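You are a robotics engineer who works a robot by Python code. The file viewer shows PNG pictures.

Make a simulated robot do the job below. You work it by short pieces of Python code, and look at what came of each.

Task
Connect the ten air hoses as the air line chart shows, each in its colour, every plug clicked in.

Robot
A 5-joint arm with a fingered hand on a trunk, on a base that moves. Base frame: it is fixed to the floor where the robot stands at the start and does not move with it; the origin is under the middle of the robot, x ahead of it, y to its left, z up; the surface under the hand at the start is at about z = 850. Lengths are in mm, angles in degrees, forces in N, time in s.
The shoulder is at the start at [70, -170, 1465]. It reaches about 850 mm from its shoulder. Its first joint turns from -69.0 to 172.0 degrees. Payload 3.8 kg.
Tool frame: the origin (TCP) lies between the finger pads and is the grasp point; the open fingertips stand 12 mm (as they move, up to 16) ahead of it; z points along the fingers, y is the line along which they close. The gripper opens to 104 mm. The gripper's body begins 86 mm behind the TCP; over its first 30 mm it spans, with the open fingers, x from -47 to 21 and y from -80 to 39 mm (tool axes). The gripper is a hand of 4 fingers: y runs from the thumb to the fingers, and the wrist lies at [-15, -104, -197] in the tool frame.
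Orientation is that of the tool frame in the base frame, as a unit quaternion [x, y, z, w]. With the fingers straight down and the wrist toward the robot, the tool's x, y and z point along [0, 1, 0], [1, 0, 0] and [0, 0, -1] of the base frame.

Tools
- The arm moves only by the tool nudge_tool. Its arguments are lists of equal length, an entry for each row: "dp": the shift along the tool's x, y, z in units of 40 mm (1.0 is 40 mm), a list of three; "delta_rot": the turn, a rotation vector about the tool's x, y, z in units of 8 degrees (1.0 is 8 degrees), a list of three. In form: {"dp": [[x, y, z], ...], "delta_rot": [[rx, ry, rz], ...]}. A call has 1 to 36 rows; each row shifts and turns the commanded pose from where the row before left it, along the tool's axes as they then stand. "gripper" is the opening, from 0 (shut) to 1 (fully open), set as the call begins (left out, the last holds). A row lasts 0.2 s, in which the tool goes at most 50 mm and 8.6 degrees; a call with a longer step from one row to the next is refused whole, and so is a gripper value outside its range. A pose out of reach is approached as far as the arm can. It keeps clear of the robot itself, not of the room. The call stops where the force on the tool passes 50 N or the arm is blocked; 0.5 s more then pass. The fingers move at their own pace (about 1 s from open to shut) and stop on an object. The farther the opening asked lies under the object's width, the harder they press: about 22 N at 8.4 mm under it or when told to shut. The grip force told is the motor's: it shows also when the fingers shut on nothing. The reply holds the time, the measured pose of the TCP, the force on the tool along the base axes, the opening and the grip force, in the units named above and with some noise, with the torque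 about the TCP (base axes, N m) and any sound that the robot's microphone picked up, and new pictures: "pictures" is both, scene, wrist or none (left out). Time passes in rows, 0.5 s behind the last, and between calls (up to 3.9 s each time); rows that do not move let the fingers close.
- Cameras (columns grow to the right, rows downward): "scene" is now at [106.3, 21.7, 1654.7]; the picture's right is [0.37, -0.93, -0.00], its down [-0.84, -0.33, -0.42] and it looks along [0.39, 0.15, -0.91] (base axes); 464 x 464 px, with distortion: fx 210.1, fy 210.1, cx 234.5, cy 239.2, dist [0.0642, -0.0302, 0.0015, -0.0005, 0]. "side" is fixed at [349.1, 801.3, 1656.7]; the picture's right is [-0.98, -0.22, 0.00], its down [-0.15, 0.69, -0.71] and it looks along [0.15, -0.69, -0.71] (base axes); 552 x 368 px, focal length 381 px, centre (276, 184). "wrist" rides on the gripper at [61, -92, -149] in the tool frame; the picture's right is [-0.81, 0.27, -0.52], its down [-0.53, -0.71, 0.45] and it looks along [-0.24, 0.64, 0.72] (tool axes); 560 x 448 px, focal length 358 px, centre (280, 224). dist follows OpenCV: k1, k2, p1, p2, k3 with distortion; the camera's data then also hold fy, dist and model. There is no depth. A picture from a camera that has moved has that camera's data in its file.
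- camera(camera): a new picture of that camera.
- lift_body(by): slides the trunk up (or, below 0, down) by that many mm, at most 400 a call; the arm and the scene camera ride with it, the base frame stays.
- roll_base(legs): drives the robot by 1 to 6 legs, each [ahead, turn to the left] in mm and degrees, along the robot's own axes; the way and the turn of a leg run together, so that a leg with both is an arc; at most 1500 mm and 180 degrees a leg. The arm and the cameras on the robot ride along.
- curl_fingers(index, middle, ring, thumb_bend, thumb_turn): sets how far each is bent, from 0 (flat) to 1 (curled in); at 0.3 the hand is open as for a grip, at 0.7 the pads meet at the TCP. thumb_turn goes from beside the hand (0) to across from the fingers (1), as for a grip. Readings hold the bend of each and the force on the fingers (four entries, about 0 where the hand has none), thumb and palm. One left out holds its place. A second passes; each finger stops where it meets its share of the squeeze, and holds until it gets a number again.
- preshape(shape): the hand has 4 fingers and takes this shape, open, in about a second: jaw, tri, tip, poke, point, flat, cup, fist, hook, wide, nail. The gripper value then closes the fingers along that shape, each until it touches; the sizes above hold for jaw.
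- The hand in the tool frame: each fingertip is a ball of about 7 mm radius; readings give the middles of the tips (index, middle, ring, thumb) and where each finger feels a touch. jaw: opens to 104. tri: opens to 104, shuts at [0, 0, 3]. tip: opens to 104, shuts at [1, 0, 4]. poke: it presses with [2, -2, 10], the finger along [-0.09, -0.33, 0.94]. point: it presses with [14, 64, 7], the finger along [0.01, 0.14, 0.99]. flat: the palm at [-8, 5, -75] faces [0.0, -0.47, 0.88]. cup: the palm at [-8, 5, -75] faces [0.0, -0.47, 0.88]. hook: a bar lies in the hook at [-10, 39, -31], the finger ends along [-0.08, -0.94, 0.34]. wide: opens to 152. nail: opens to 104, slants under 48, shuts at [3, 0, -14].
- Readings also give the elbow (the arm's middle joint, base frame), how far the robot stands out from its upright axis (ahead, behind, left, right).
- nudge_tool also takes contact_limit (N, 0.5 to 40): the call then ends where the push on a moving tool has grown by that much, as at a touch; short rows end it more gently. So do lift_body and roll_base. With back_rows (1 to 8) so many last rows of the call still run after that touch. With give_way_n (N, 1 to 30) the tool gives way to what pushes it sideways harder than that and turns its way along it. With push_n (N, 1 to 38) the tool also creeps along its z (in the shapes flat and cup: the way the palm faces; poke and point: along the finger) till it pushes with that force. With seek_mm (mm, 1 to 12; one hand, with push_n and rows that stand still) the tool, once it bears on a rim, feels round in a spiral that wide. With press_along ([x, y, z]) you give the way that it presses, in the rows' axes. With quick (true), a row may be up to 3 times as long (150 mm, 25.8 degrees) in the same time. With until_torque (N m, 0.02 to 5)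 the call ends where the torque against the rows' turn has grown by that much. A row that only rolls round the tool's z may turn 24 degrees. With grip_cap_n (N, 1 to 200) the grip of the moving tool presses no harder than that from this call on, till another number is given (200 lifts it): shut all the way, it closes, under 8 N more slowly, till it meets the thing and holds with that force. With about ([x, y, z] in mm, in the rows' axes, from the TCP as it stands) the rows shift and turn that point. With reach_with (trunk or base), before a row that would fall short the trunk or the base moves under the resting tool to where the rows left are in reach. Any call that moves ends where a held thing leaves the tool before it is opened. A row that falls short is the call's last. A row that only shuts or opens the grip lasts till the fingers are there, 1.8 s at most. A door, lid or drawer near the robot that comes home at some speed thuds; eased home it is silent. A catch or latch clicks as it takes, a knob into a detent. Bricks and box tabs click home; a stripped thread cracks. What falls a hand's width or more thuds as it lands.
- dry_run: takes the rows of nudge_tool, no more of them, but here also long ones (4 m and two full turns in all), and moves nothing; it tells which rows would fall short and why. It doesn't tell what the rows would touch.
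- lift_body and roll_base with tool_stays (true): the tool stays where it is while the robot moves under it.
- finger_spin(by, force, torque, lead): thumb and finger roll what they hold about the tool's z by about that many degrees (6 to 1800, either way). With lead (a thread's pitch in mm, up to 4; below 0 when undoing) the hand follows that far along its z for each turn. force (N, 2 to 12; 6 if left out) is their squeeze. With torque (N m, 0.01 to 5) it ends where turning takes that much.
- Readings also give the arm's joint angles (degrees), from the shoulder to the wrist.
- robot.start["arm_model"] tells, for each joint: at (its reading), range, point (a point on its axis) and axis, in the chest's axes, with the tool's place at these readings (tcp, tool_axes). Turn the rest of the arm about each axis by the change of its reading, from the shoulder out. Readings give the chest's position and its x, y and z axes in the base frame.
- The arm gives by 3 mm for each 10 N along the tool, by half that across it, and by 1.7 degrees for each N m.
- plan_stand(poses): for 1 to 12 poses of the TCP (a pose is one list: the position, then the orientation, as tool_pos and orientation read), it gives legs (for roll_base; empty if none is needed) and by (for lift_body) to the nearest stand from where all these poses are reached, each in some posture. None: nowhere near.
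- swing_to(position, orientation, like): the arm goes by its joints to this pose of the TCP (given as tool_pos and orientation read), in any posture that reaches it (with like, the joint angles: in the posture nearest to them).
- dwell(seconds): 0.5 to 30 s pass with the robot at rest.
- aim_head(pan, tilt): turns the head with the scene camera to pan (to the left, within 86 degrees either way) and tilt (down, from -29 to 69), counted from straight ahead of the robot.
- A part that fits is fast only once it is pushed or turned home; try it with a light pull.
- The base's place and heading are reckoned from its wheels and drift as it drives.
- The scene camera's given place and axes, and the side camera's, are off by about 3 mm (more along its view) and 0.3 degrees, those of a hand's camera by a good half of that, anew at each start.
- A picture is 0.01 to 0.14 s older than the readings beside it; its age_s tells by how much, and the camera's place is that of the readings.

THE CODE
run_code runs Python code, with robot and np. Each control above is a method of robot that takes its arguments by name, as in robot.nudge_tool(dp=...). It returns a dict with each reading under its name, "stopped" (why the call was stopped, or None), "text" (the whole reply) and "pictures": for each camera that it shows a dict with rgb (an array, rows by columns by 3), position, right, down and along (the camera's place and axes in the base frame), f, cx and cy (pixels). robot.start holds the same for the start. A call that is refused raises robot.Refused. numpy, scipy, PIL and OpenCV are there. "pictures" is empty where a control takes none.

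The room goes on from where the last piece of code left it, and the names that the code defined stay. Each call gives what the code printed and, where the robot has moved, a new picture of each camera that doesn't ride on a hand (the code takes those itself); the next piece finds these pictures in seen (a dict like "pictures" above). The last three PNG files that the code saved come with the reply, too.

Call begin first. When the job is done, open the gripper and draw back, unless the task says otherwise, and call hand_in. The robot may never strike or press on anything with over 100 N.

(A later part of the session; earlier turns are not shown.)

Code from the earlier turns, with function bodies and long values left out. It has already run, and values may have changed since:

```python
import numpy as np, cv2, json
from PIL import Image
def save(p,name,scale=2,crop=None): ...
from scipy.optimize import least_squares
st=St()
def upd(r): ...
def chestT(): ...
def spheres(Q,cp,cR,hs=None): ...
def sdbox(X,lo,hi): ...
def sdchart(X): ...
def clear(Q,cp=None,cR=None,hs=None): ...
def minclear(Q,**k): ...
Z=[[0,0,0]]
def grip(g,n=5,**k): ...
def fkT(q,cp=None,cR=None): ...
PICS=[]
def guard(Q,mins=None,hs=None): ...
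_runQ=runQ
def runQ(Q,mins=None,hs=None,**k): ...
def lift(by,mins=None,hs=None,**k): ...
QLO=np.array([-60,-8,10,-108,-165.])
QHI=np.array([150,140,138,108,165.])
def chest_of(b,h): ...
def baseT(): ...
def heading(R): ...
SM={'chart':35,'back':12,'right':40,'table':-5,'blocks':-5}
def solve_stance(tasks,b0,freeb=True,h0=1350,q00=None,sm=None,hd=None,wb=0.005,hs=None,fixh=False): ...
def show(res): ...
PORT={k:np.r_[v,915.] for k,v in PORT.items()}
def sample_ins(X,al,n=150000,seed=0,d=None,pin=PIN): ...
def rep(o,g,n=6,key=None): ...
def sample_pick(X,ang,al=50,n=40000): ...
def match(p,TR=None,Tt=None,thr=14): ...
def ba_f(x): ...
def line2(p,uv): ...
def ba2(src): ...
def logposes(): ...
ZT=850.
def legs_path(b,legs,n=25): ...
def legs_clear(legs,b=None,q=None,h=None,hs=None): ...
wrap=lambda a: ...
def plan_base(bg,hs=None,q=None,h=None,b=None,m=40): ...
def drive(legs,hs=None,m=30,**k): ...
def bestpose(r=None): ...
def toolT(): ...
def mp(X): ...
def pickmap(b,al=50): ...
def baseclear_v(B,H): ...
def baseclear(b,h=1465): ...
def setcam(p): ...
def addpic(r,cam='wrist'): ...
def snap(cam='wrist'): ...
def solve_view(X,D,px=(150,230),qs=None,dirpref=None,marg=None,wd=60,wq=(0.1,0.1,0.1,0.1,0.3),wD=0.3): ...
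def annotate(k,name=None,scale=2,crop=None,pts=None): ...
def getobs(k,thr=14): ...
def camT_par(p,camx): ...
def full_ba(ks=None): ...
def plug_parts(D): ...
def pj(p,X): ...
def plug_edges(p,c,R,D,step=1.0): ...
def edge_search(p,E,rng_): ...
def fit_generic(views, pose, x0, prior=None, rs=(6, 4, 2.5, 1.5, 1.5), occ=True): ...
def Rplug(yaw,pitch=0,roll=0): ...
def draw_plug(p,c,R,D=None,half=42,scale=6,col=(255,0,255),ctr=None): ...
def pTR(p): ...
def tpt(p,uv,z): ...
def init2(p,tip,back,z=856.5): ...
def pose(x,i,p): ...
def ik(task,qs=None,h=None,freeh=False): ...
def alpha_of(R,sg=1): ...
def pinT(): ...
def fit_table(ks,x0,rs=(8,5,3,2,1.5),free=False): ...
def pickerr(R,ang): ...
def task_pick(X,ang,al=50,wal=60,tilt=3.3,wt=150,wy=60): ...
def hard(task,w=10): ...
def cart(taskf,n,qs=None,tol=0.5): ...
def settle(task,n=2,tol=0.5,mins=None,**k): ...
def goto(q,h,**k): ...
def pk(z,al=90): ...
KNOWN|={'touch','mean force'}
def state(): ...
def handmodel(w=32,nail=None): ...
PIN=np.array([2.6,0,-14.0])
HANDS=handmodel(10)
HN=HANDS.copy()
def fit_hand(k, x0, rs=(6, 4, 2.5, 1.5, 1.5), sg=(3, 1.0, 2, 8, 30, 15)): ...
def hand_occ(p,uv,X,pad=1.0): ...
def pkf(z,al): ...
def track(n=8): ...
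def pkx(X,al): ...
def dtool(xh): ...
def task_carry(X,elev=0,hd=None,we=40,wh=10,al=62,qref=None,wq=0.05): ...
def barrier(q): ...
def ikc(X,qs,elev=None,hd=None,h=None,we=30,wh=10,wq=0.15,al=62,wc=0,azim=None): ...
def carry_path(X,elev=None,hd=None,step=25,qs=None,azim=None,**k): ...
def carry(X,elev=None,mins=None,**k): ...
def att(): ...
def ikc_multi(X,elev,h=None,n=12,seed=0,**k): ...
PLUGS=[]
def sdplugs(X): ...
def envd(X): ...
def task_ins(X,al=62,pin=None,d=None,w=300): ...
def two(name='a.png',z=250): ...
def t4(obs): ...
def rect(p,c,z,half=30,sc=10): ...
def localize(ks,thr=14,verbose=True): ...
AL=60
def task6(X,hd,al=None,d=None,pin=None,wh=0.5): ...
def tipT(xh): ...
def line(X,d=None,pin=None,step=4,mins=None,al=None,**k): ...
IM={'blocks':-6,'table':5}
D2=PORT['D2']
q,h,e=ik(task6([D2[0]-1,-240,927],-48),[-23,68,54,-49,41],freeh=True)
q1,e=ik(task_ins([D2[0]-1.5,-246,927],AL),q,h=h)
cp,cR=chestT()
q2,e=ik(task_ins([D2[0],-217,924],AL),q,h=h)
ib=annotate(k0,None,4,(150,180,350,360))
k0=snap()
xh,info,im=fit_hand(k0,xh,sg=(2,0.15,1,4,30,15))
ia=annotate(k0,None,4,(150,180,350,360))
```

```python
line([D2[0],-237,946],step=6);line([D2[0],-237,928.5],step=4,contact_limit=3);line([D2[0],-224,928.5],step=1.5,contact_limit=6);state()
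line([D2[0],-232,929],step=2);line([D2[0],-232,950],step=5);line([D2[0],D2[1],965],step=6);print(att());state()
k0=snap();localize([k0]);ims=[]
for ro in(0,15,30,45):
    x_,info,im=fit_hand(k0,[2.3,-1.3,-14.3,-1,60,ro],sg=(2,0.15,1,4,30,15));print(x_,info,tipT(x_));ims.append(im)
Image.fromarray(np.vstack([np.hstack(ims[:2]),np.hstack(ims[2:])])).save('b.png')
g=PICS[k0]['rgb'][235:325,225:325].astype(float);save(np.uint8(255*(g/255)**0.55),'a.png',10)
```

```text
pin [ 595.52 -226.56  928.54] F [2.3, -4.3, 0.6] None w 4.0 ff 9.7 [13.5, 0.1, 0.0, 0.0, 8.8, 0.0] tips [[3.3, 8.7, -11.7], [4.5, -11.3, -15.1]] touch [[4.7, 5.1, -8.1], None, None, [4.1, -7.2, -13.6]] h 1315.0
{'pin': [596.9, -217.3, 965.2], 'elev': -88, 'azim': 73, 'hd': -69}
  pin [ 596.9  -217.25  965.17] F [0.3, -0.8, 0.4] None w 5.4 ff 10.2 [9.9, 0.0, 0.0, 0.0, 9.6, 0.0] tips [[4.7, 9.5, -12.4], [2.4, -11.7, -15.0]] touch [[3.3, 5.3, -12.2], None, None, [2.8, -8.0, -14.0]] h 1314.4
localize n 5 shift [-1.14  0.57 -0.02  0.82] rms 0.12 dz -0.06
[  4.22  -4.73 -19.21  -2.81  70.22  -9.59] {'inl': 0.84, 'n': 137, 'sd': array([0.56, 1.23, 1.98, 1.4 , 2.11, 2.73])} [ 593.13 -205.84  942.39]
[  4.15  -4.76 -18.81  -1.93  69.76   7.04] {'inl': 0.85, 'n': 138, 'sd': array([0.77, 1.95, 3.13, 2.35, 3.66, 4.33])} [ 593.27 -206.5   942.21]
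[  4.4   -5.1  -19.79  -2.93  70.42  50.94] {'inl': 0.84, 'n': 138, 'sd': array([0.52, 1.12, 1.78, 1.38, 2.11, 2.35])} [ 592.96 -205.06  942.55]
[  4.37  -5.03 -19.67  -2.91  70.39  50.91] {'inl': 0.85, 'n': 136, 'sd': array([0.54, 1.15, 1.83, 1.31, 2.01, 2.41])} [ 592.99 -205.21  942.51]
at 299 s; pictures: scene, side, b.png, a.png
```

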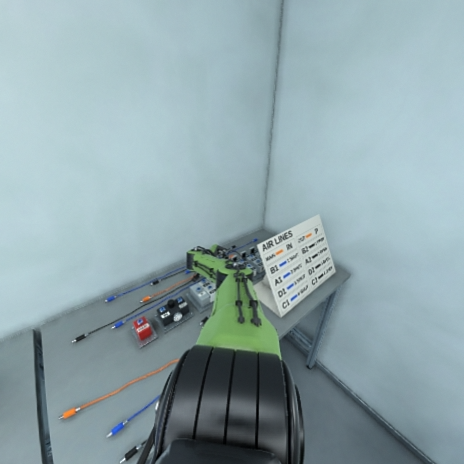

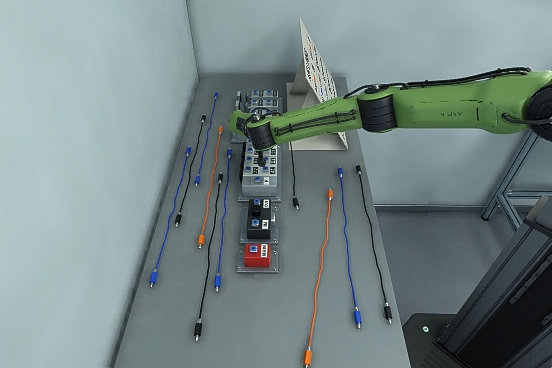

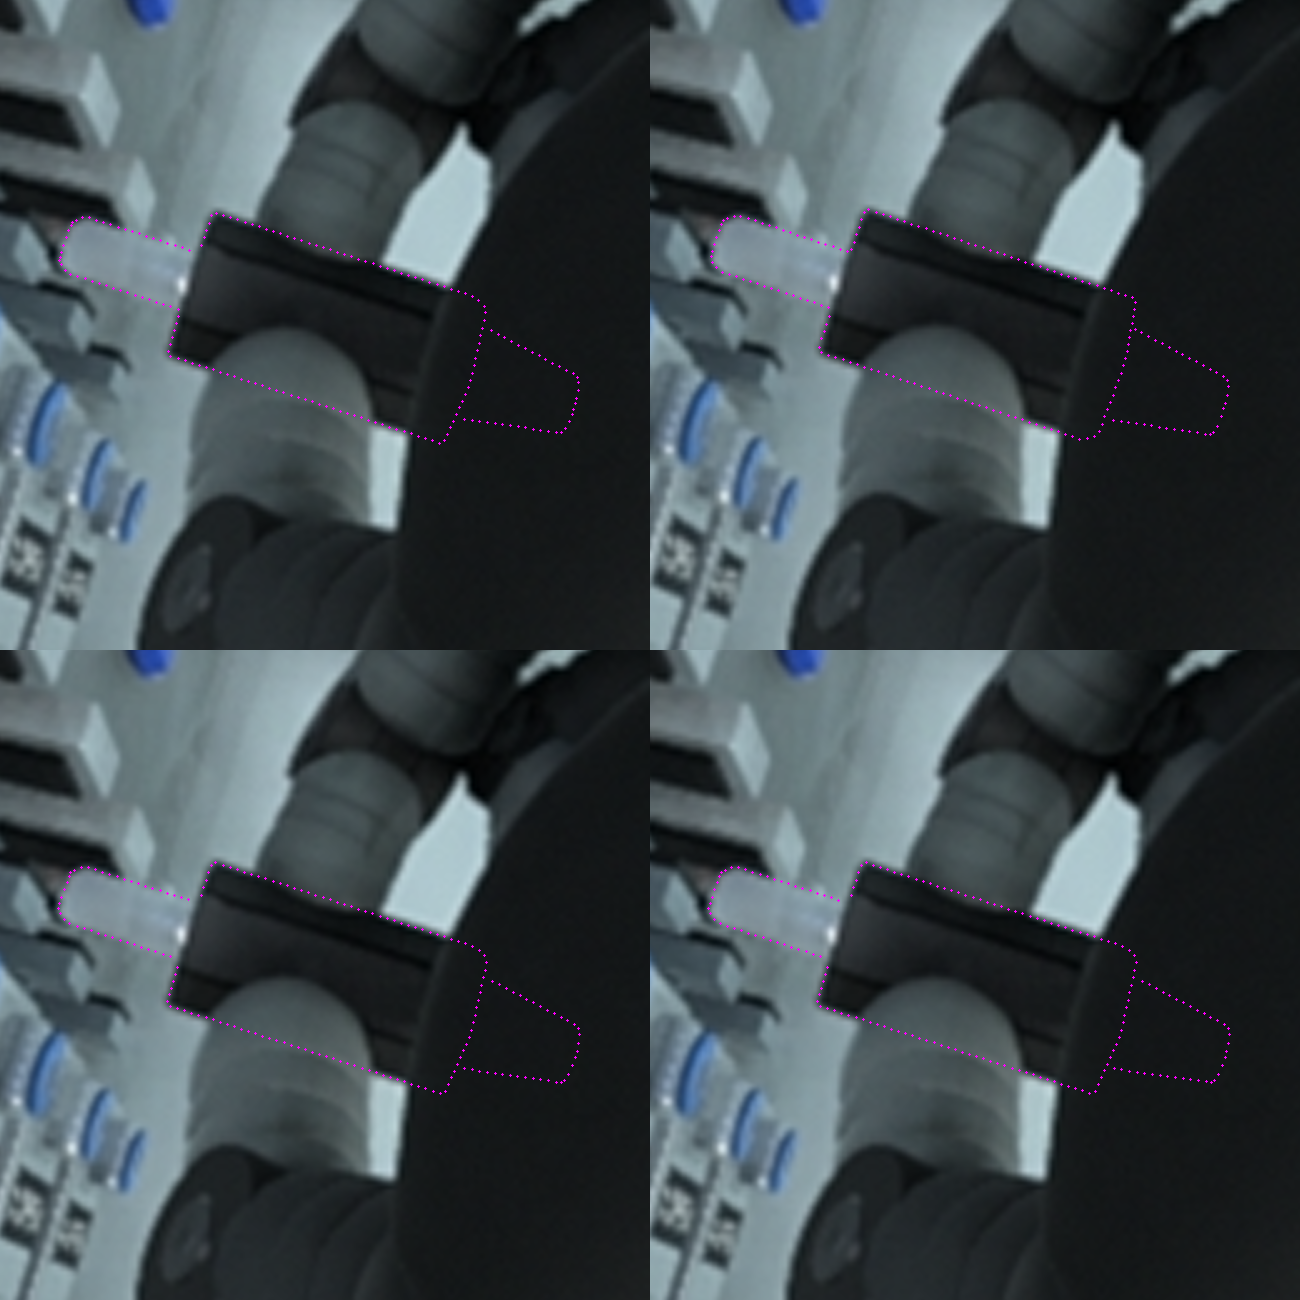

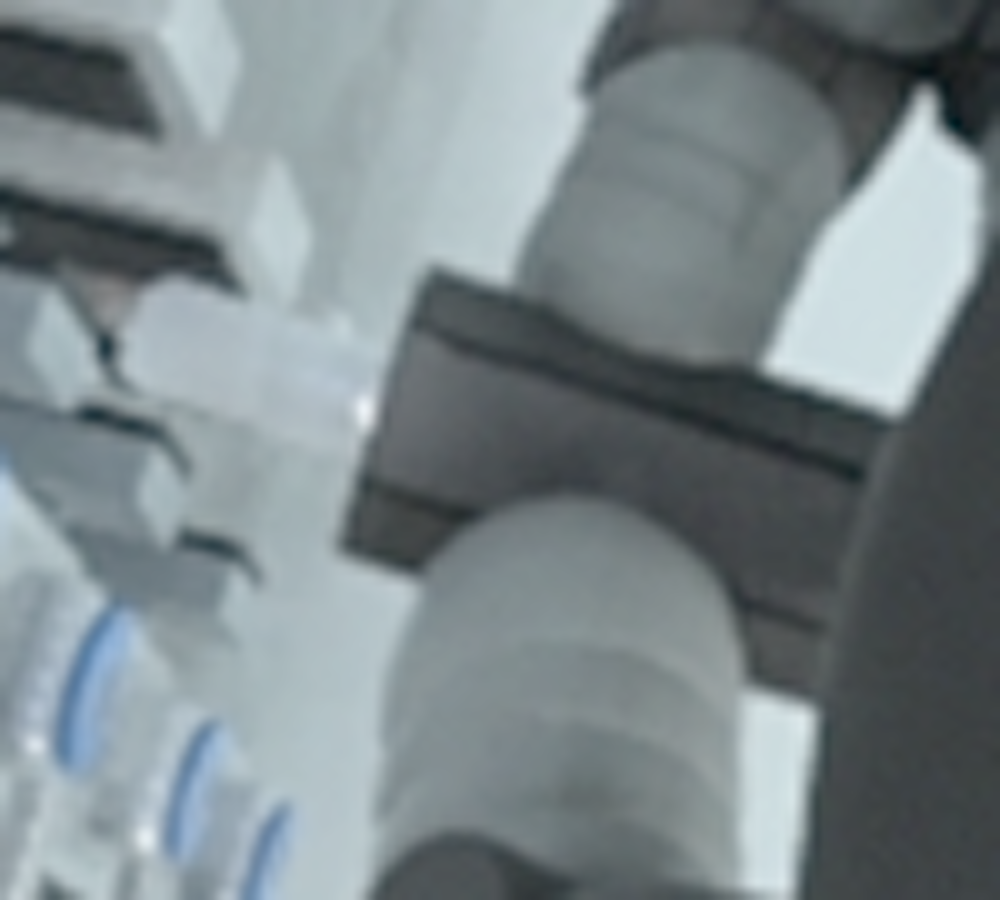

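```python
def fit_generic(views,pose,x0,prior=None,rs=(6,4,2.5,1.5,1.5),occ=True):
    x=np.array(x0,float)
    for rng_ in rs:
        data=[]
        for p,i in views:
            c,R,D=pose(x,i,p);E=plug_edges(p,c,R,D);T,w=edge_search(p,E,rng_)
            off=np.cumsum([0]+[len(v) for v in plug_parts(D)])[E[:,0].astype(int)];ia=off+E[:,1].astype(int);ib=off+E[:,2].astype(int)
            V=np.vstack(plug_parts(D));X=c+(V[ia]*(1-E[:,3:4])+V[ib]*E[:,3:4])@R.T
            if occ: w=w*~hand_occ(p,E[:,6:8],X)
            data.append((p,i,E,T,w,ia,ib))
        fs=max(0.4,rng_/5);ww=np.concatenate([d[4] for d in data])
        def raw(x):
            res=[]
            for p,i,E,T,w,ia,ib in data:
                c,R,D=pose(x,i,p);V=np.vstack(plug_parts(D));u=pj(p,c+V@R.T);u=u[ia]*(1-E[:,3:4])+u[ib]*E[:,3:4]
                res.append(((u-T)*E[:,4:6]).sum(1))
            return np.concatenate(res)
        def f(x):
            r=raw(x);r=np.sqrt(ww)*np.sign(r)*fs*np.sqrt(np.log1p((r/fs)**2))
            return r if prior is None else np.r_[r,prior(x)]
        s=least_squares(f,x,max_nfev=15);x=s.x
    r_=raw(x)[ww>0.3]
    return x,dict(inl=round(float(np.mean(np.abs(r_)<0.6)),2),n=len(r_),sd=np.sqrt(np.diag(np.linalg.pinv(s.jac.T@s.jac)))*0.7,score=round(float(np.sum(np.abs(r_)<0.6))))
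DIM=np.array([26.,7.5,12.,2.75,10.5,4.5,2.7])
def fit_hand(k,x0,rs=(6,4,2.5,1.5,1.5),sg=(3,0.25,1.5,3,30,12),y0=-1.3,yaw0=-2):
    p=PICS[k]
    def pose(x,i,p): return p['bp']+p['bR']@x[:3],p['bR']@Rplug(0,-(90-x[4]),0)@Rplug(x[3],0,x[5]),DIM
    x0=np.array(x0,float);xp=x0.copy();xp[1]=y0;xp[2]=-14;xp[3]=yaw0
    x,info=fit_generic([(p,0)],pose,x0,prior=lambda x:0.7*(x-xp)/sg,rs=rs)
    return x,info,draw_plug(p,*pose(x,0,p),half=65,scale=5)
for ro in(-15,0,15,30):
    x_,info,im=fit_hand(k0,[2.3,-1.3,-14.3,-1,66,ro]);print(x_,info,tipT(x_))
for H_ in(HANDS,HN):
    H_[np.argmax(H_[:,0])]=[65,-100,-159,19]
AL=69
for hd in(-45,-35,-28):
    q,h,e=ik(task6(D2+[0,0,13],hd),[-23,68,54,-49,41],freeh=True);cp,cR=chestT();print(hd,q,h,e,minclear(q,cp=np.r_[cp[:2],h],cR=cR))
for nm in['4S','4O']:
    show(solve_stance([task_ins(PORT[nm]+[0,0,13],69)],[170,-30,32],q00=[[9,42,30,-95,60]],h0=1430,sm={'chart':45,'back':30,'blocks':2}))
```

```text
[  2.82  -1.35 -13.84  -3.79  71.79 -11.84] {'inl': 0.81, 'n': 137, 'sd': array([0.16, 0.24, 0.4 , 0.9 , 1.39, 1.61]), 'score': 111} [ 594.3  -211.24  941.08]
[  2.84  -1.36 -13.87  -3.9   71.91 -11.5 ] {'inl': 0.82, 'n': 136, 'sd': array([0.16, 0.24, 0.4 , 0.9 , 1.39, 1.6 ]), 'score': 111} [ 594.28 -211.15  941.09]
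[  2.71  -1.35 -13.45  -3.32  71.97  10.03] {'inl': 0.8, 'n': 137, 'sd': array([0.16, 0.24, 0.4 , 0.9 , 1.39, 1.91]), 'score': 110} [ 594.38 -211.61  940.99]
[  2.85  -1.35 -13.83  -4.01  72.11  48.05] {'inl': 0.8, 'n': 136, 'sd': array([0.17, 0.24, 0.4 , 0.94, 1.43, 1.64]), 'score': 109} [ 594.26 -211.09  941.09]
-45 [-43.38  78.3   63.44 -51.52  55.04] 1262.6157654341878 0.000112290201757447 {'table': 47, 'chart': 75, 'back': 206, 'right': 511, 'blocks': 5}
-35 [-60.    86.32  65.82 -48.64  71.62] 1259.253427815083 2.5870287752085006 {'table': 47, 'chart': 71, 'back': 208, 'right': 510, 'blocks': 5}
-28 [-60.    86.34  65.79 -48.57  71.61] 1259.254521525431 6.078290863176347 {'table': 47, 'chart': 71, 'back': 208, 'right': 511, 'blocks': 5}
base [192.87 -44.91  29.97] cost 0.2 [128.38 355.09  29.99 255.08 385.  ]
    q [  11.   42.   24. -106.   60.] h 1431 err 0.0 hd -144 [47, 45, 87, 182, 2]
base [166.47 -61.98  42.36] cost 0.0 [150.59 338.02  30.   266.67 385.  ]
    q [ -1.  43.  30. -96.  58.] h 1445 err 0.0 hd -121 [47, 45, 89, 193, 2]
at 299 s; pictures: none, as the robot has not moved
```

```python
BLOCKS=[([517,-525,850],[616,-290,900]),([616,-525,850],[686,-290,903]),([515,-239,850],[636,-27,900]),([521,22,850],[583,123,900]),([506,55,850],[523,90,897]),([551,58,850],[579,86,930]),([521,168,850],[583,208,900]),([497,-550,850],[700,-270,859]),([497,-255,850],[645,235,859]),([480,600,850],[720,830,940])]
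PARR=lambda:np.array(list(PORT.values()))
def envd(X):
    P=PARR();d=np.abs(X[...,None,:2]-P[:,:2]).max(-1).min(-1)-8.5;z=X[...,2]-910;fit=np.hypot(np.maximum(d,0),np.maximum(z,0))+np.minimum(np.maximum(d,z),0)
    return {'table':sdbox(X,[237,-720,800],[840,1700,ZT]),'chart':sdchart(X),'back':852-X[...,0],'right':X[...,1]+738,'blocks':np.minimum(np.minimum(np.min([sdbox(X,*b) for b in BLOCKS],0),fit),sdplugs(X))}
xh=np.array([2.8,-1.35,-13.85,-3.5,71.5,-11.5])
def tipt(xh): return xh[:3]+25*dtool(xh)
q,h,e=ik(task6(D2+[0,0,-12],-45,d=dtool(xh),pin=tipt(xh)),[-43,78,63,-51,55],freeh=True);cp,cR=chestT();print(q,h,e,minclear(q,cp=np.r_[cp[:2],h],cR=cR))
S,rad=spheres(q,np.r_[cp[:2],h],cR);print(np.c_[S[0],rad,envd(S)['blocks'][0]-rad][np.argsort(envd(S)['blocks'][0]-rad)[:5]])
hh=h+20;goto(q,hh,mm=15,deg=3,marg={'blocks':15},mins={'blocks':5});print(att(),tipT(xh))
k0=snap();localize([k0]);xh,info,im=fit_hand(k0,xh);print(xh,info,tipT(xh),toolT()[1]@dtool(xh))
Image.fromarray(im).save('b.png');annotate(k0,'a.png',4,(100,150,350,400));
```

```text
[-50.49  82.61  65.97 -55.86  63.93] 1243.8625286722954 0.00010596702819307469 {'table': 35, 'chart': 76, 'back': 205, 'right': 512, 'blocks': 4}
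[[ 585.68 -217.76  922.79    8.5     4.47]
 [ 609.7  -216.45  923.11    7.5     6.48]
 [ 567.91 -212.48  924.12   11.      8.37]
 [ 545.72 -188.43  932.78   14.      9.31]
 [ 482.76  -70.69  903.55   19.     13.44]]
{'pin': [597.6, -216.8, 943.9], 'elev': -80, 'azim': -64, 'hd': -45} [ 596.29 -216.91  918.6 ]
localize: too few 0
[  2.53  -1.27 -13.78  -1.35  67.67 -12.21] {'inl': 0.89, 'n': 136, 'sd': array([0.16, 0.23, 0.41, 1.08, 1.63, 1.88]), 'score': 121} [ 597.98 -218.55  918.17] [ 0.04 -0.06 -1.  ]
at 303 s; pictures: scene, side, b.png, a.png
```

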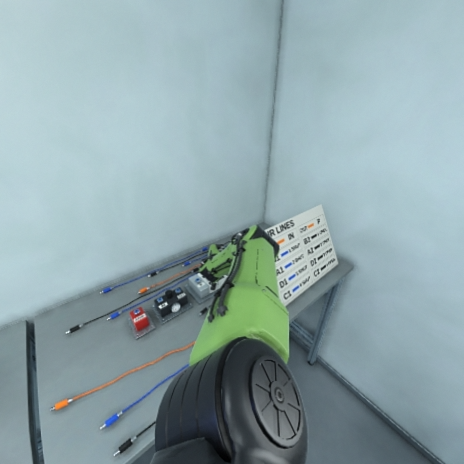

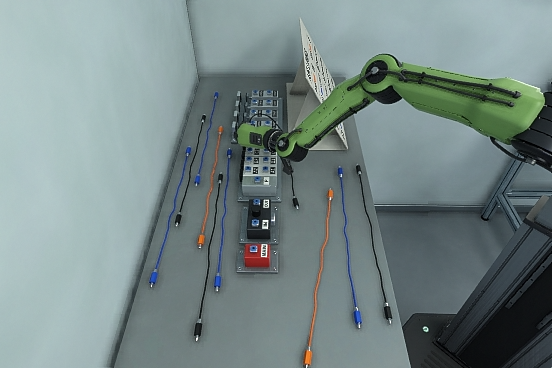

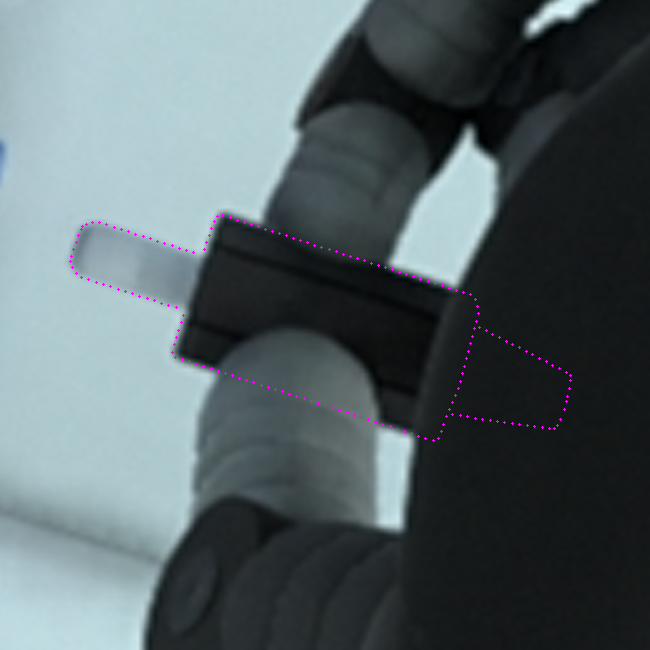

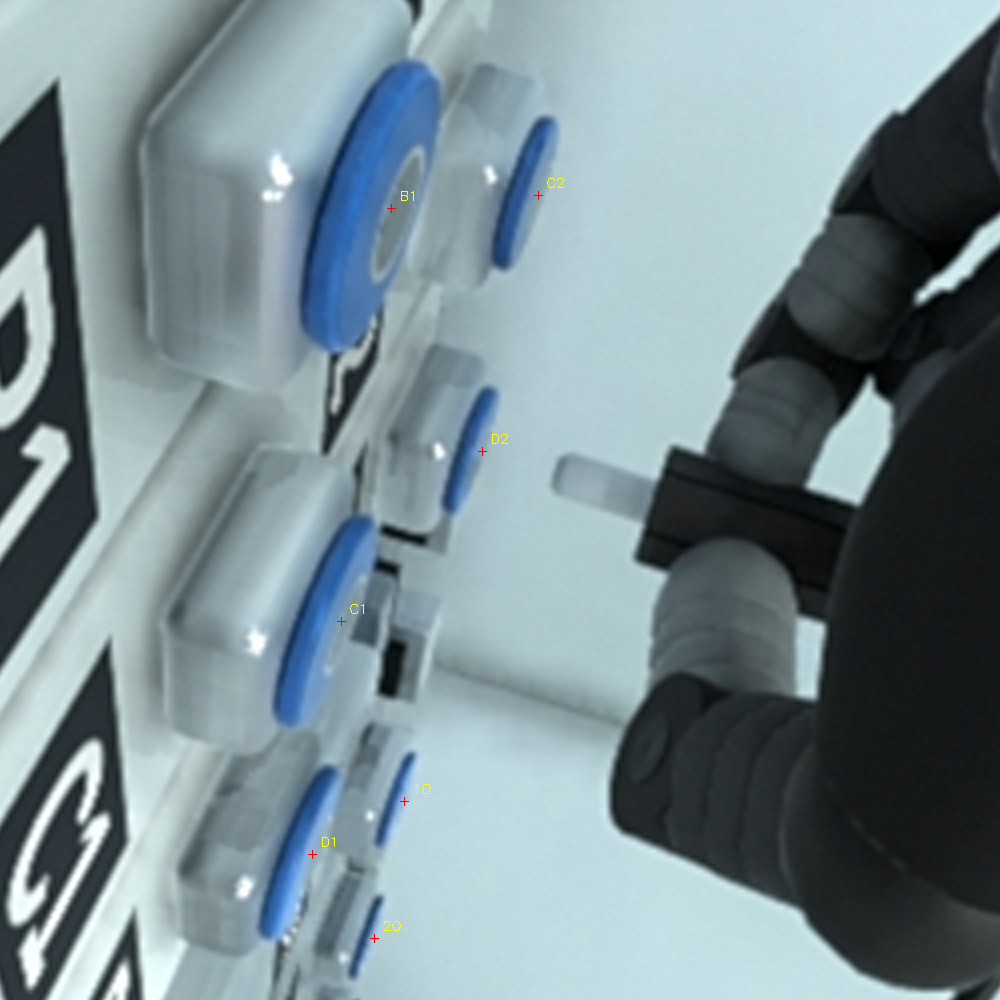

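```python
xh=np.array([2.65,-1.3,-13.8,-2.5,69.7,-12])
def tipline(X,**k): return line(X,d=dtool(xh),pin=tipt(xh),**k)
tipline(D2+[0,0,4],step=3);print(tipT(xh)-D2);tipline(D2+[0,0,3],step=3);print(tipT(xh)-D2,heading(toolT()[1]))
r=tipline(D2+[0,0,-8],step=1,contact_limit=3);print(tipT(xh)-D2);state()
k0=snap();annotate(k0,'a.png',6,(180,200,330,330));
```

```text
[-0.52 -0.57  4.3 ]
[0.51 0.69 2.49] -53.91591696266062
t 307.2 stop stopped in row 9: the force on the tool changed by as much as was asked; the commanded pose now lies on the row's line, as far along as the tool got | T [ 597.72 -231.51  926.64] q [-37.1  76.2  62.1 -54.8  51.2] h 1265.4 F [-1.4, 0.1, 2.5] w 5.0 ff 10.9 
   >> ["stopped in row 9: the force on the tool changed by as much as was asked; the commanded pose now lies on the row's line, as far along as the tool got"]
[-0.35  0.93 -3.11]
  pin [ 597.51 -216.15  931.53] F [-1.4, 0.1, 2.5] None w 5.0 ff 10.9 [9.6, 0.1, 0.0, 0.0, 10.2, 0.0] tips [[3.3, 9.3, -13.2], [3.0, -12.3, -16.1]] touch [[4.5, 5.0, -12.3], None, None, [4.0, -6.6, -13.4]] h 1265.4
at 308 s; pictures: scene, side, a.png
```

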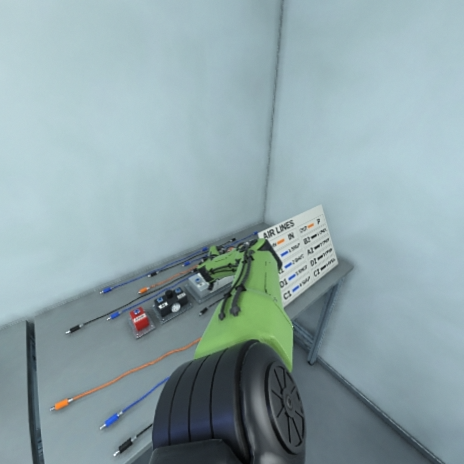

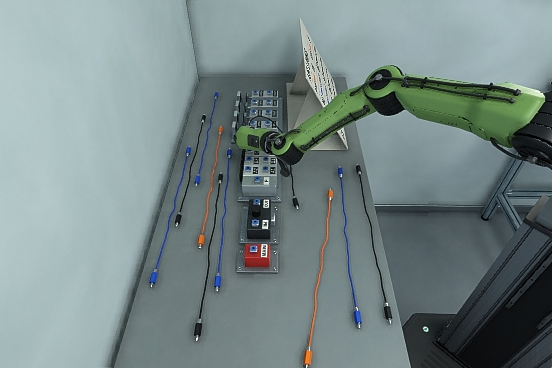

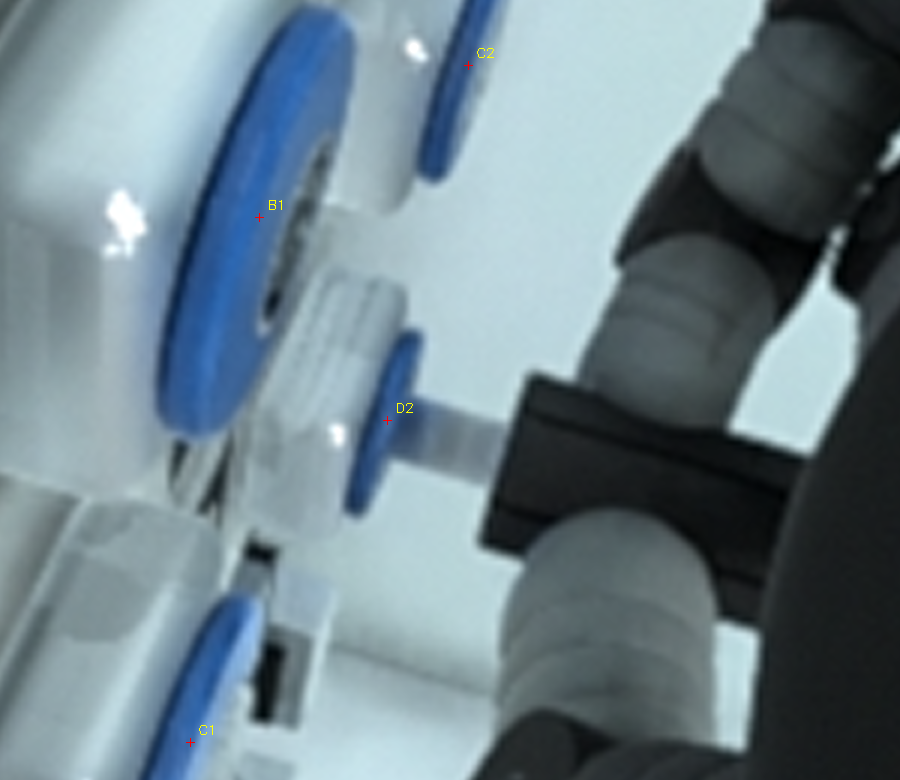

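```python
def meanF(n=4):
    r=upd(robot.nudge_tool(dp=Z*n,delta_rot=Z*n));return st.TR@np.array(r.get('mean force',r['force']))
def push(dz,lat=(0,0),lim=None,n=None):
    # relative vertical move of the held plug, orientation of the plug axis kept
    p,R=fkT(st.q);d=R.T@[0,0,-1.];t=tipt(xh);p0=p+R@t;n=n or max(1,int(np.ceil(abs(dz))))
    Q=cart(lambda s:task_ins(p0+np.r_[lat,dz]*s,pin=t,d=d),n)
    k={} if lim is None else dict(contact_limit=lim)
    guard(Q,IM);r=_runQ(Q,**k);ex=[l for l in r['text'].split('\n') if l.split(':')[0] not in KNOWN and not l.startswith('stopped in row')]
    if ex: print('   >>',ex)
    return r
print(meanF())
for i in range(4):
    r=push(-1.5);F=meanF();print(tipT(xh)-D2,F,st.r['finger forces'][0::4],st.r['width'])
    if F[2]>12: break
k0=snap();annotate(k0,'a.png',6,(180,200,330,330));
```

```text
[-0.79  0.45  2.24]
[-0.58  0.72 -3.78] [-1.33 -0.12  3.28] [9.7, 10.5] 5.0
[-0.19  0.59 -6.31] [-2.56  0.08  2.8 ] [8.5, 10.9] 5.1
[ 0.2   1.51 -6.95] [-2.34  0.2   5.8 ] [8.6, 11.1] 5.2
[-0.76  1.04 -8.39] [-2.6   0.16  6.54] [8.4, 11.4] 5.2
at 315 s; pictures: scene, side, a.png
```

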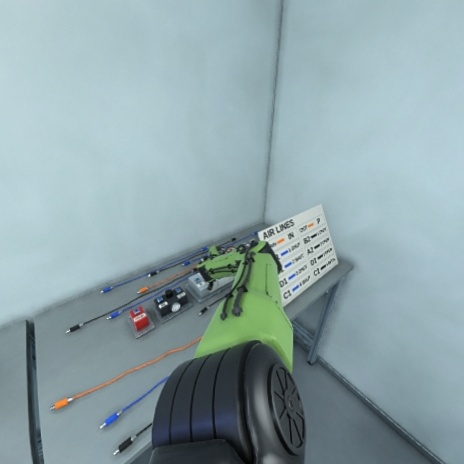

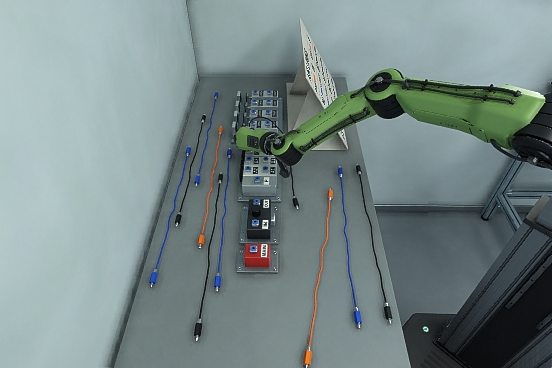

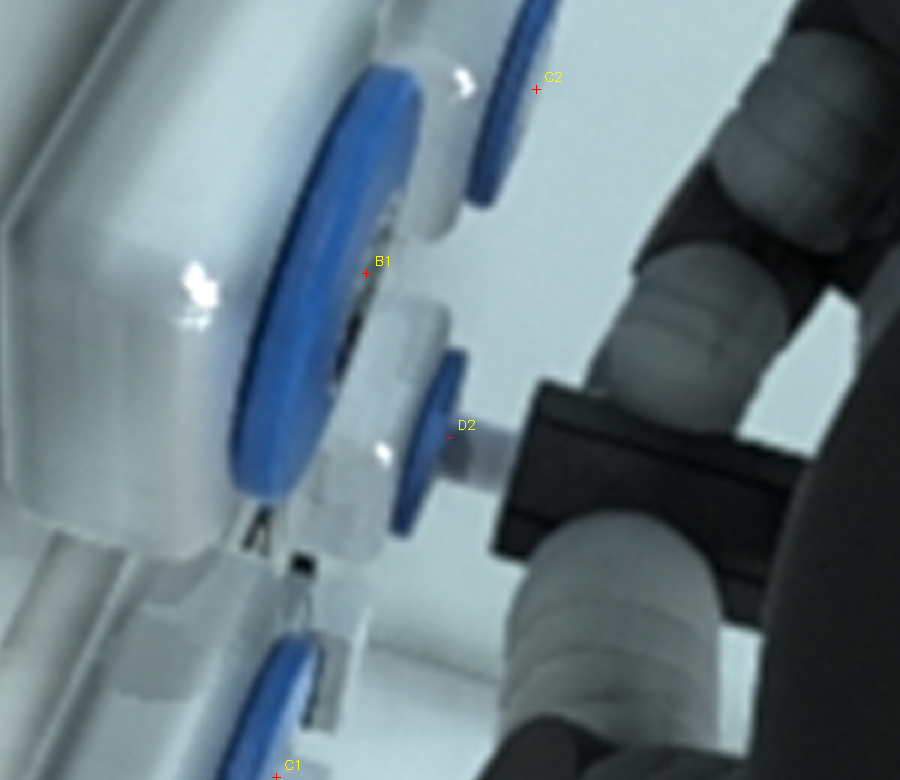

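```python
F=meanF()
for i in range(7):
    r=push(-1.5,np.clip(F[:2]*0.25,-.6,.6));F=meanF();print(tipT(xh)-D2,F,st.r['finger forces'][0::4],st.r['width'])
    if F[2]>16 or 'click' in r['text'] or 'click' in st.r['text']: print(r['text'][-300:]);break
k0=snap();annotate(k0,'a.png',6,(180,200,330,330));
```

```text
[-1.45  1.12 -9.16] [-2.3   0.54  8.05] [9.0, 11.1] 5.2
[ -1.59   1.52 -10.47] [-0.49 -0.64 10.05] [10.0, 10.5] 5.5
[ -2.23   1.36 -11.52] [ 0.1  -0.94 10.7 ] [10.7, 9.4] 5.4
[ -1.44   1.38 -13.79] [-1.22 -0.09  8.5 ] [9.8, 10.2] 5.8
   >> ['heard: snap']
[ -2.18   1.23 -15.03] [-0.29 -1.37  8.71] [10.7, 9.8] 5.8
[ -0.48   0.98 -15.63] [-1.2  -0.17 11.36] [10.4, 11.5] 5.8
[ -0.46   0.71 -15.94] [-0.93  0.46 11.64] [10.4, 11.2] 5.8
at 328 s; pictures: scene, side, a.png
```

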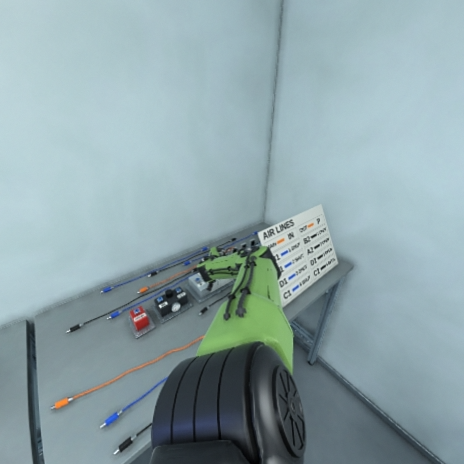

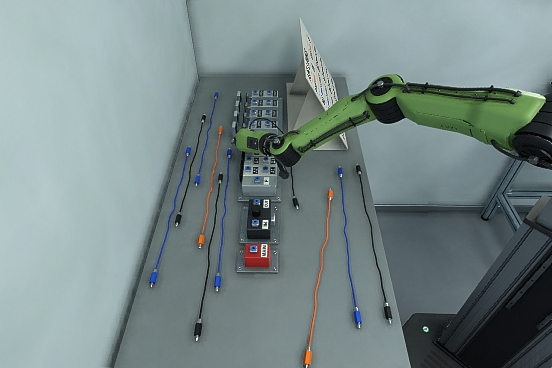

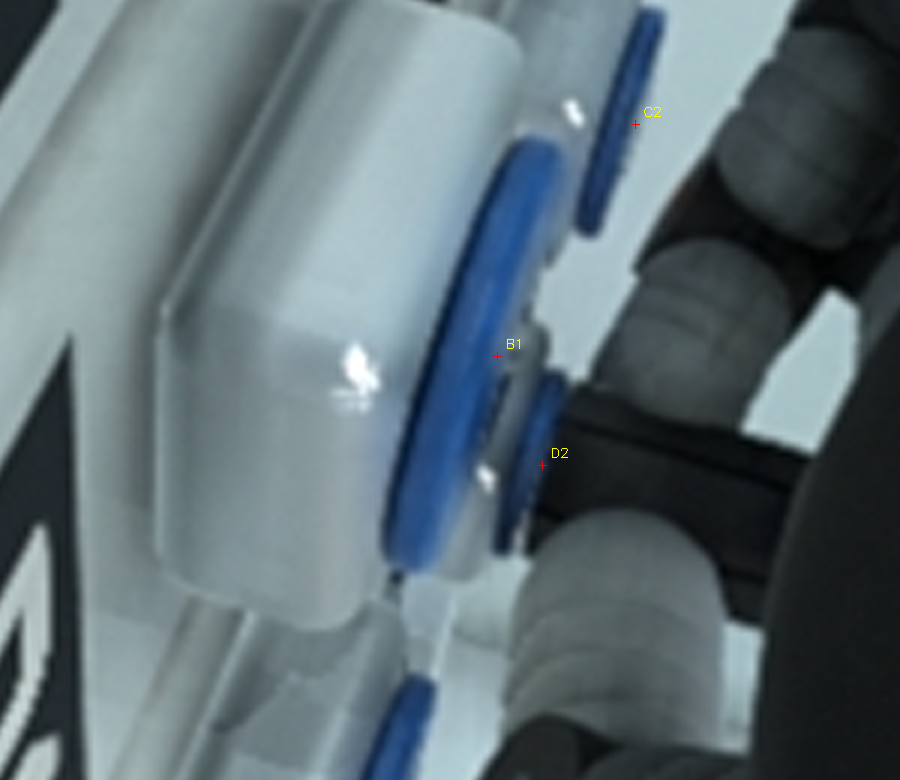

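```python
for i in range(4):
    r=push(2.0);F=meanF();print(tipT(xh)-D2,F,st.r['width'])
    if F[2]<-4: break
k0=snap();ia=annotate(k0,None,5,(180,200,330,330))
r=push(-1.5);grip(0.24,5);state();HANDS=handmodel(24);HANDS[np.argmax(HANDS[:,0])]=[65,-100,-159,19]
R=toolT()[1];L=R@[np.cos(np.radians(69)),0,-np.sin(np.radians(69))];L[2]=0;p0=pinT()
line(p0+[0,0,6],al=69,d=dtool(xh));line(p0+L*28+[0,0,12],d=dtool(xh),contact_limit=4);state()
PLUGS.append('D2');st.used.add('D2')
k0=snap();ib=annotate(k0,None,5,(180,200,330,330));Image.fromarray(np.hstack([ia,ib])).save('a.png')
lift(90);k0=snap();annotate(k0,'b.png',2)
```

```text
[ -0.42  -0.16 -15.02] [-1.66  0.38  7.35] 5.9
[ -0.87   1.24 -14.15] [-0.01  0.43  3.71] 5.5
[ -2.04   1.01 -15.1 ] [0.35 1.5  1.53] 5.5
[ -0.91   0.36 -13.7 ] [ 1.48  2.22 -3.13] 5.5
  pin [ 596.66 -217.04  922.06] F [0.8, 3.4, 0.8] [0.37, 1.92, 0.28] w 25.0 ff 0.1 [0.0, 3.0, 0.0, 0.1, 0.1, 0.0] tips [[1.7, 20.4, -13.0], [1.6, -20.9, -15.4]] touch [None, [-9.5, 1.6, -24.2], None, None] h 1262.4
  pin [ 600.17 -191.08  933.97] F [-0.4, -0.5, 0.0] None w 25.3 ff 0.1 [0.0, 0.1, 0.0, 0.0, 0.0, 0.0] tips [[1.7, 20.4, -13.0], [1.6, -20.9, -15.4]] touch None h 1261.6
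at 343 s; pictures: scene, side, a.png, b.png
```

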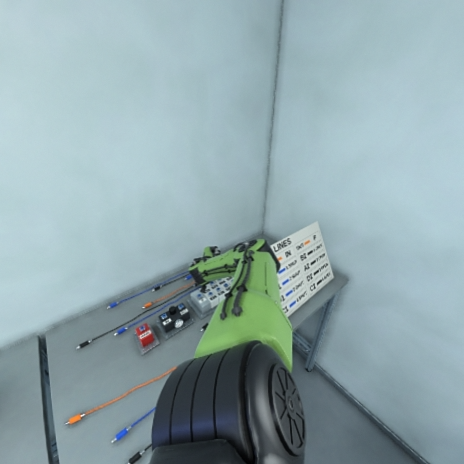

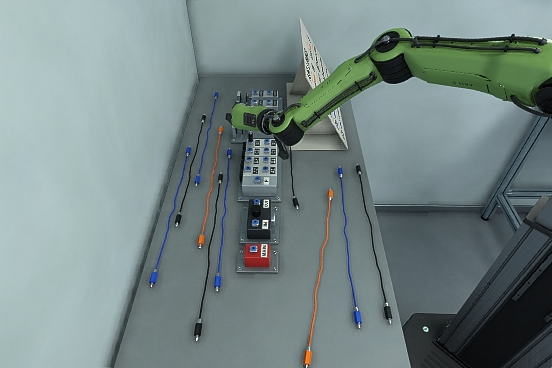

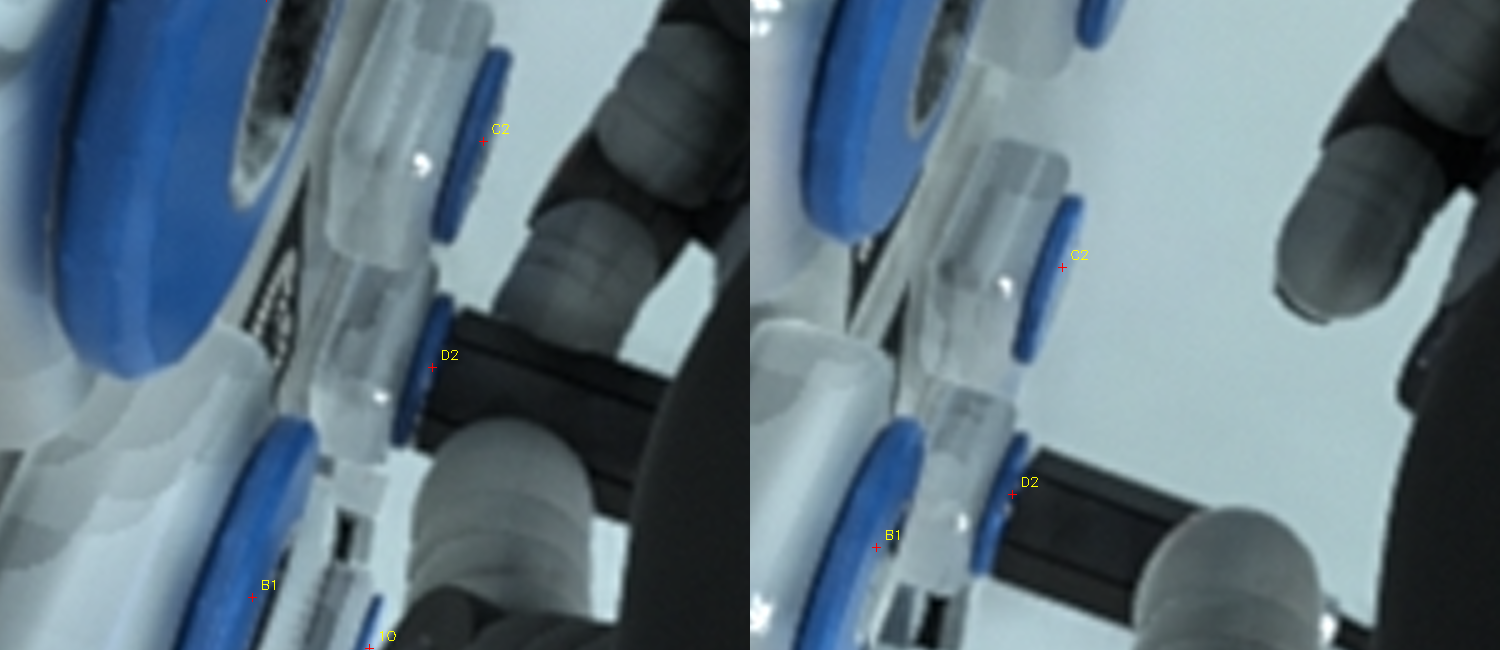

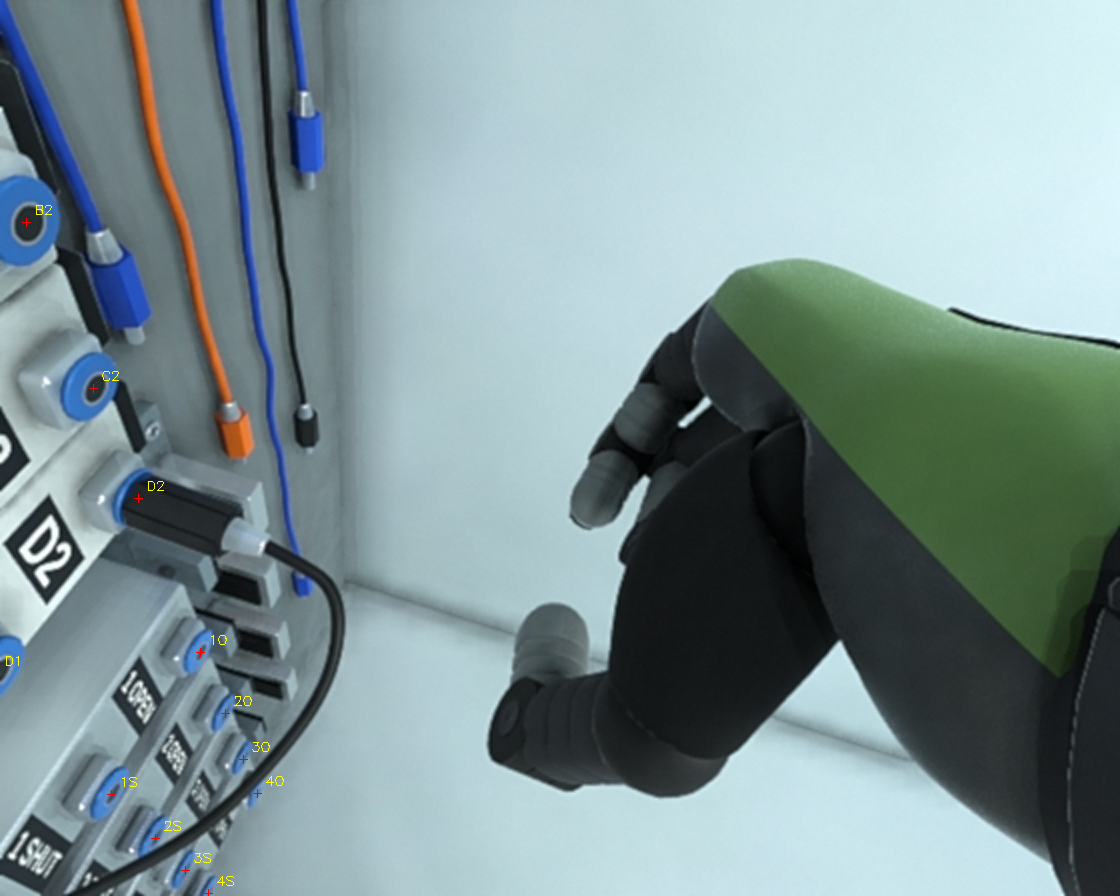

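```python
def sethand(w):
    global HANDS
    H=handmodel(w,True);H[np.argmax(H[:,0])]=[65,-100,-159,19]
    if w<14:
        H[8]=[-11,25,-33,9.5];H[9]=[-10,2,-41,8.5];H[10]=[-10,14,-37,8];H[12]=[-29,27,-41,10];H[13]=[-26,1,-48,8.5];H[14]=[-27,14,-45,8]
    HANDS=H
sethand(24)
def solve_stance(tasks,b0,freeb=True,h0=1350,q00=None,sm=None,hd=None,wb=0.005,hs=None,wj=0.1,hmax=1470,wth=4):
    n=len(tasks);sm={**SM,**(sm or {})};b0=np.array(b0,float)
    q00=[[20,20,80,-50,0]]*n if q00 is None else q00
    x0=np.r_[b0,np.concatenate([np.r_[np.clip(q,QLO+.01,QHI-.01),min(h0,hmax-1)] for q in q00])].astype(float)
    eb={True:[900,900,120],False:[1e-4]*3,'turn':[1e-4,1e-4,120]}[freeb]
    lo=np.r_[b0-eb,np.tile(np.r_[QLO,1120],n)];hi=np.r_[b0+eb,np.tile(np.r_[QHI,hmax],n)];bc=baseT()
    def f(x):
        b=x[:3];res=[wb*(b-b0)*[1,1,wth]]
        for i,t in enumerate(tasks):
            q=x[3+6*i:8+6*i];h=x[8+6*i];cp,cR=chest_of(b,h);p,R=fkT(q,cp,cR)
            res.append(t(p,R));c=clear(q,cp,cR,hs);res.append([max(0,sm[k]-v[0]) for k,v in c.items()])
            res.append(np.maximum(0,np.array([35,40,35,30,30])-baseclear(b,h)))
            res.append(wj*barrier(q))
            if hd is not None and hd[i] is not None: res.append([0.3*wrap(heading(R)-hd[i])])
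        return np.concatenate(res)
    s=least_squares(f,x0,bounds=(lo,hi),x_scale=np.r_[8,8,1,np.tile([1,1,1,1,1,8],n)],max_nfev=50)
    out=[]
    for i,t in enumerate(tasks):
        q=s.x[3+6*i:8+6*i];h=s.x[8+6*i];cp,cR=chest_of(s.x[:3],h);p,R=fkT(q,cp,cR)
        out.append(dict(q=q,h=h,err=np.linalg.norm(t(p,R)),hd=heading(R),cl=minclear(q,cp=cp,cR=cR,hs=hs)))
    return s.x[:3],out,s.cost
BACK=3.0
def pickpt(pl,z): a=np.radians(pl[2]);return np.array([pl[0]-BACK*np.cos(a),pl[1]-BACK*np.sin(a),z])
def tpick(pl,z,strict=False): return task_pick(pickpt(pl,z),pl[2],al=90,tilt=0,**(dict(wy=200,wt=300,wal=200) if strict else dict(wy=50,wt=200,wal=60)))
b=baseT();u_=np.array([np.cos(np.radians(b[2])),np.sin(np.radians(b[2])),0]);pl=np.array([332.3,330.5,91.4])
for back in(60,100,140):
    for fb in(False,'turn'):
        print(back,fb,end=' ');show(solve_stance([tpick(pl,857,True)],b-back*u_,freeb=fb,q00=[[-15,30,120,-85,60]],h0=1300))
sethand(10)
for nm in['D1','C2','B2','A1']:
    print(nm,end=' ');show(solve_stance([task_ins(PORT[nm]+[0,0,13],69)],b,q00=[[-30,70,60,-50,50]],h0=1280,sm={'chart':50,'blocks':3},hd=[-42],wb=0.01))
sethand(24)
```

```text
60 False base [-164.89  223.94   44.16] cost 132.9 [126.96 623.94 357.65 649.57 385.  ]
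    q [   2.   23.  134. -108.   47.] h 1180 err 16.2 hd 8 [-2, 303, 459, 770, 130]
60 turn base [-164.89  223.94   59.76] cost 0.1 [126.96 623.94 327.71 648.58 385.  ]
    q [-23.  40. 126. -89.  79.] h 1287 err 0.0 hd 1 [-2, 270, 464, 711, 138]
100 False base [-193.58  196.08   44.16] cost 192.2 [166.06 596.08 386.35 650.05 385.  ]
    q [  10.   21.  128. -108.   43.] h 1168 err 19.5 hd 9 [-2, 313, 458, 778, 128]
100 turn base [-193.58  196.08   57.41] cost 0.0 [166.06 596.08 360.62 657.07 385.  ]
    q [-11.  35. 121. -92.  68.] h 1271 err 0.0 hd 1 [-2, 283, 464, 724, 138]
140 False base [-222.28  168.21   44.16] cost 270.8 [126.25 568.21 415.04 648.86 385.  ]
    q [  17.   19.  121. -108.   40.] h 1151 err 23.2 hd 11 [-2, 322, 458, 769, 127]
140 turn base [-222.28  168.21   57.48] cost 0.0 [126.25 568.21 389.2  666.09 385.  ]
    q [ -3.  33. 115. -92.  64.] h 1266 err 0.0 hd 1 [-2, 295, 464, 733, 138]
D1 base [-121.83  265.74   44.16] cost 16.2 [ 67.58 665.74 314.59 649.34 385.  ]
    q [-39.  72.  67. -63.  53.] h 1296 err 3.0 hd -54 [48, 47, 250, 513, 3]
C2 base [-125.01  264.55   43.17] cost 0.0 [ 70.86 664.55 319.8  649.49 385.  ]
    q [-45.  81.  73. -57.  56.] h 1258 err 0.0 hd -42 [47, 100, 207, 553, 5]
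B2 base [-121.84  265.74   44.16] cost 0.0 [ 67.58 665.74 314.6  649.35 385.  ]
    q [-42.  80.  78. -64.  54.] h 1261 err 0.0 hd -42 [47, 131, 207, 595, 5]
A1 base [-125.87  262.92   42.49] cost 0.0 [ 72.5  662.92 322.05 648.24 385.  ]
    q [-45.  82.  93. -78.  56.] h 1262 err 0.0 hd -42 [47, 144, 257, 612, 5]
at 343 s; pictures: none, as the robot has not moved
```

```python
def barv(Q): return np.linalg.norm(np.c_[np.maximum(0,[-45,-2,30,-92,-140]-Q),np.maximum(0,Q-[120,120,125,92,140])],axis=1)
sethand(18)
o=sample_ins(PORT['D1']+[0,0,13],69,n=100000,pin=PIN)
g=(o['chart']>25)&(o['blocks']>0)&(o['bc']>30)&(barv(o['Q'])<3)
for lo in range(-150,60,10):
    gg=g&(o['hd']>lo)&(o['hd']<lo+10)
    if gg.any(): print(lo,end='');rep(o,gg,3,np.minimum(o['chart'],60)-0.03*np.linalg.norm((o['B']-baseT())*[1,1,4],axis=1))
sethand(24)
```

```text
-60  feasible 83
    B [-128.  278.   33.] h 1218.0 q [-21.  75.  77. -70.  33.] hd -55.0 bc 65.0 [41, 250, 511, 1, 47]
    B [-97. 283.  35.] h 1258.0 q [-35.  77.  79. -69.  47.] hd -55.0 bc 37.0 [41, 250, 512, 1, 47]
    B [-182.  311.   51.] h 1277.0 q [-25.  68.  33. -41.  42.] hd -56.0 bc 96.0 [41, 250, 511, 0, 47]
-50  feasible 173
    B [-129.  275.   35.] h 1241.0 q [-35.  79.  77. -63.  46.] hd -49.0 bc 68.0 [38, 252, 512, 6, 47]
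    B [-135.  305.   39.] h 1260.0 q [-44.  80.  67. -54.  55.] hd -48.0 bc 58.0 [38, 252, 512, 6, 47]
    B [-104.  283.   32.] h 1239.0 q [-40.  83.  83. -65.  50.] hd -49.0 bc 43.0 [38, 252, 512, 6, 47]
-40  feasible 162
    B [-211.  331.   38.] h 1192.0 q [-24.  79.  51. -33.  34.] hd -40.0 bc 112.0 [33, 256, 510, 7, 47]
    B [-199.  240.   28.] h 1116.0 q [  6.  70.  80. -60.   0.] hd -39.0 bc 36.0 [33, 256, 509, 7, 47]
    B [-171.  339.   21.] h 1127.0 q [ 14.  65.  69. -47. -11.] hd -40.0 bc 47.0 [33, 256, 510, 7, 47]
at 343 s; pictures: none, as the robot has not moved
```

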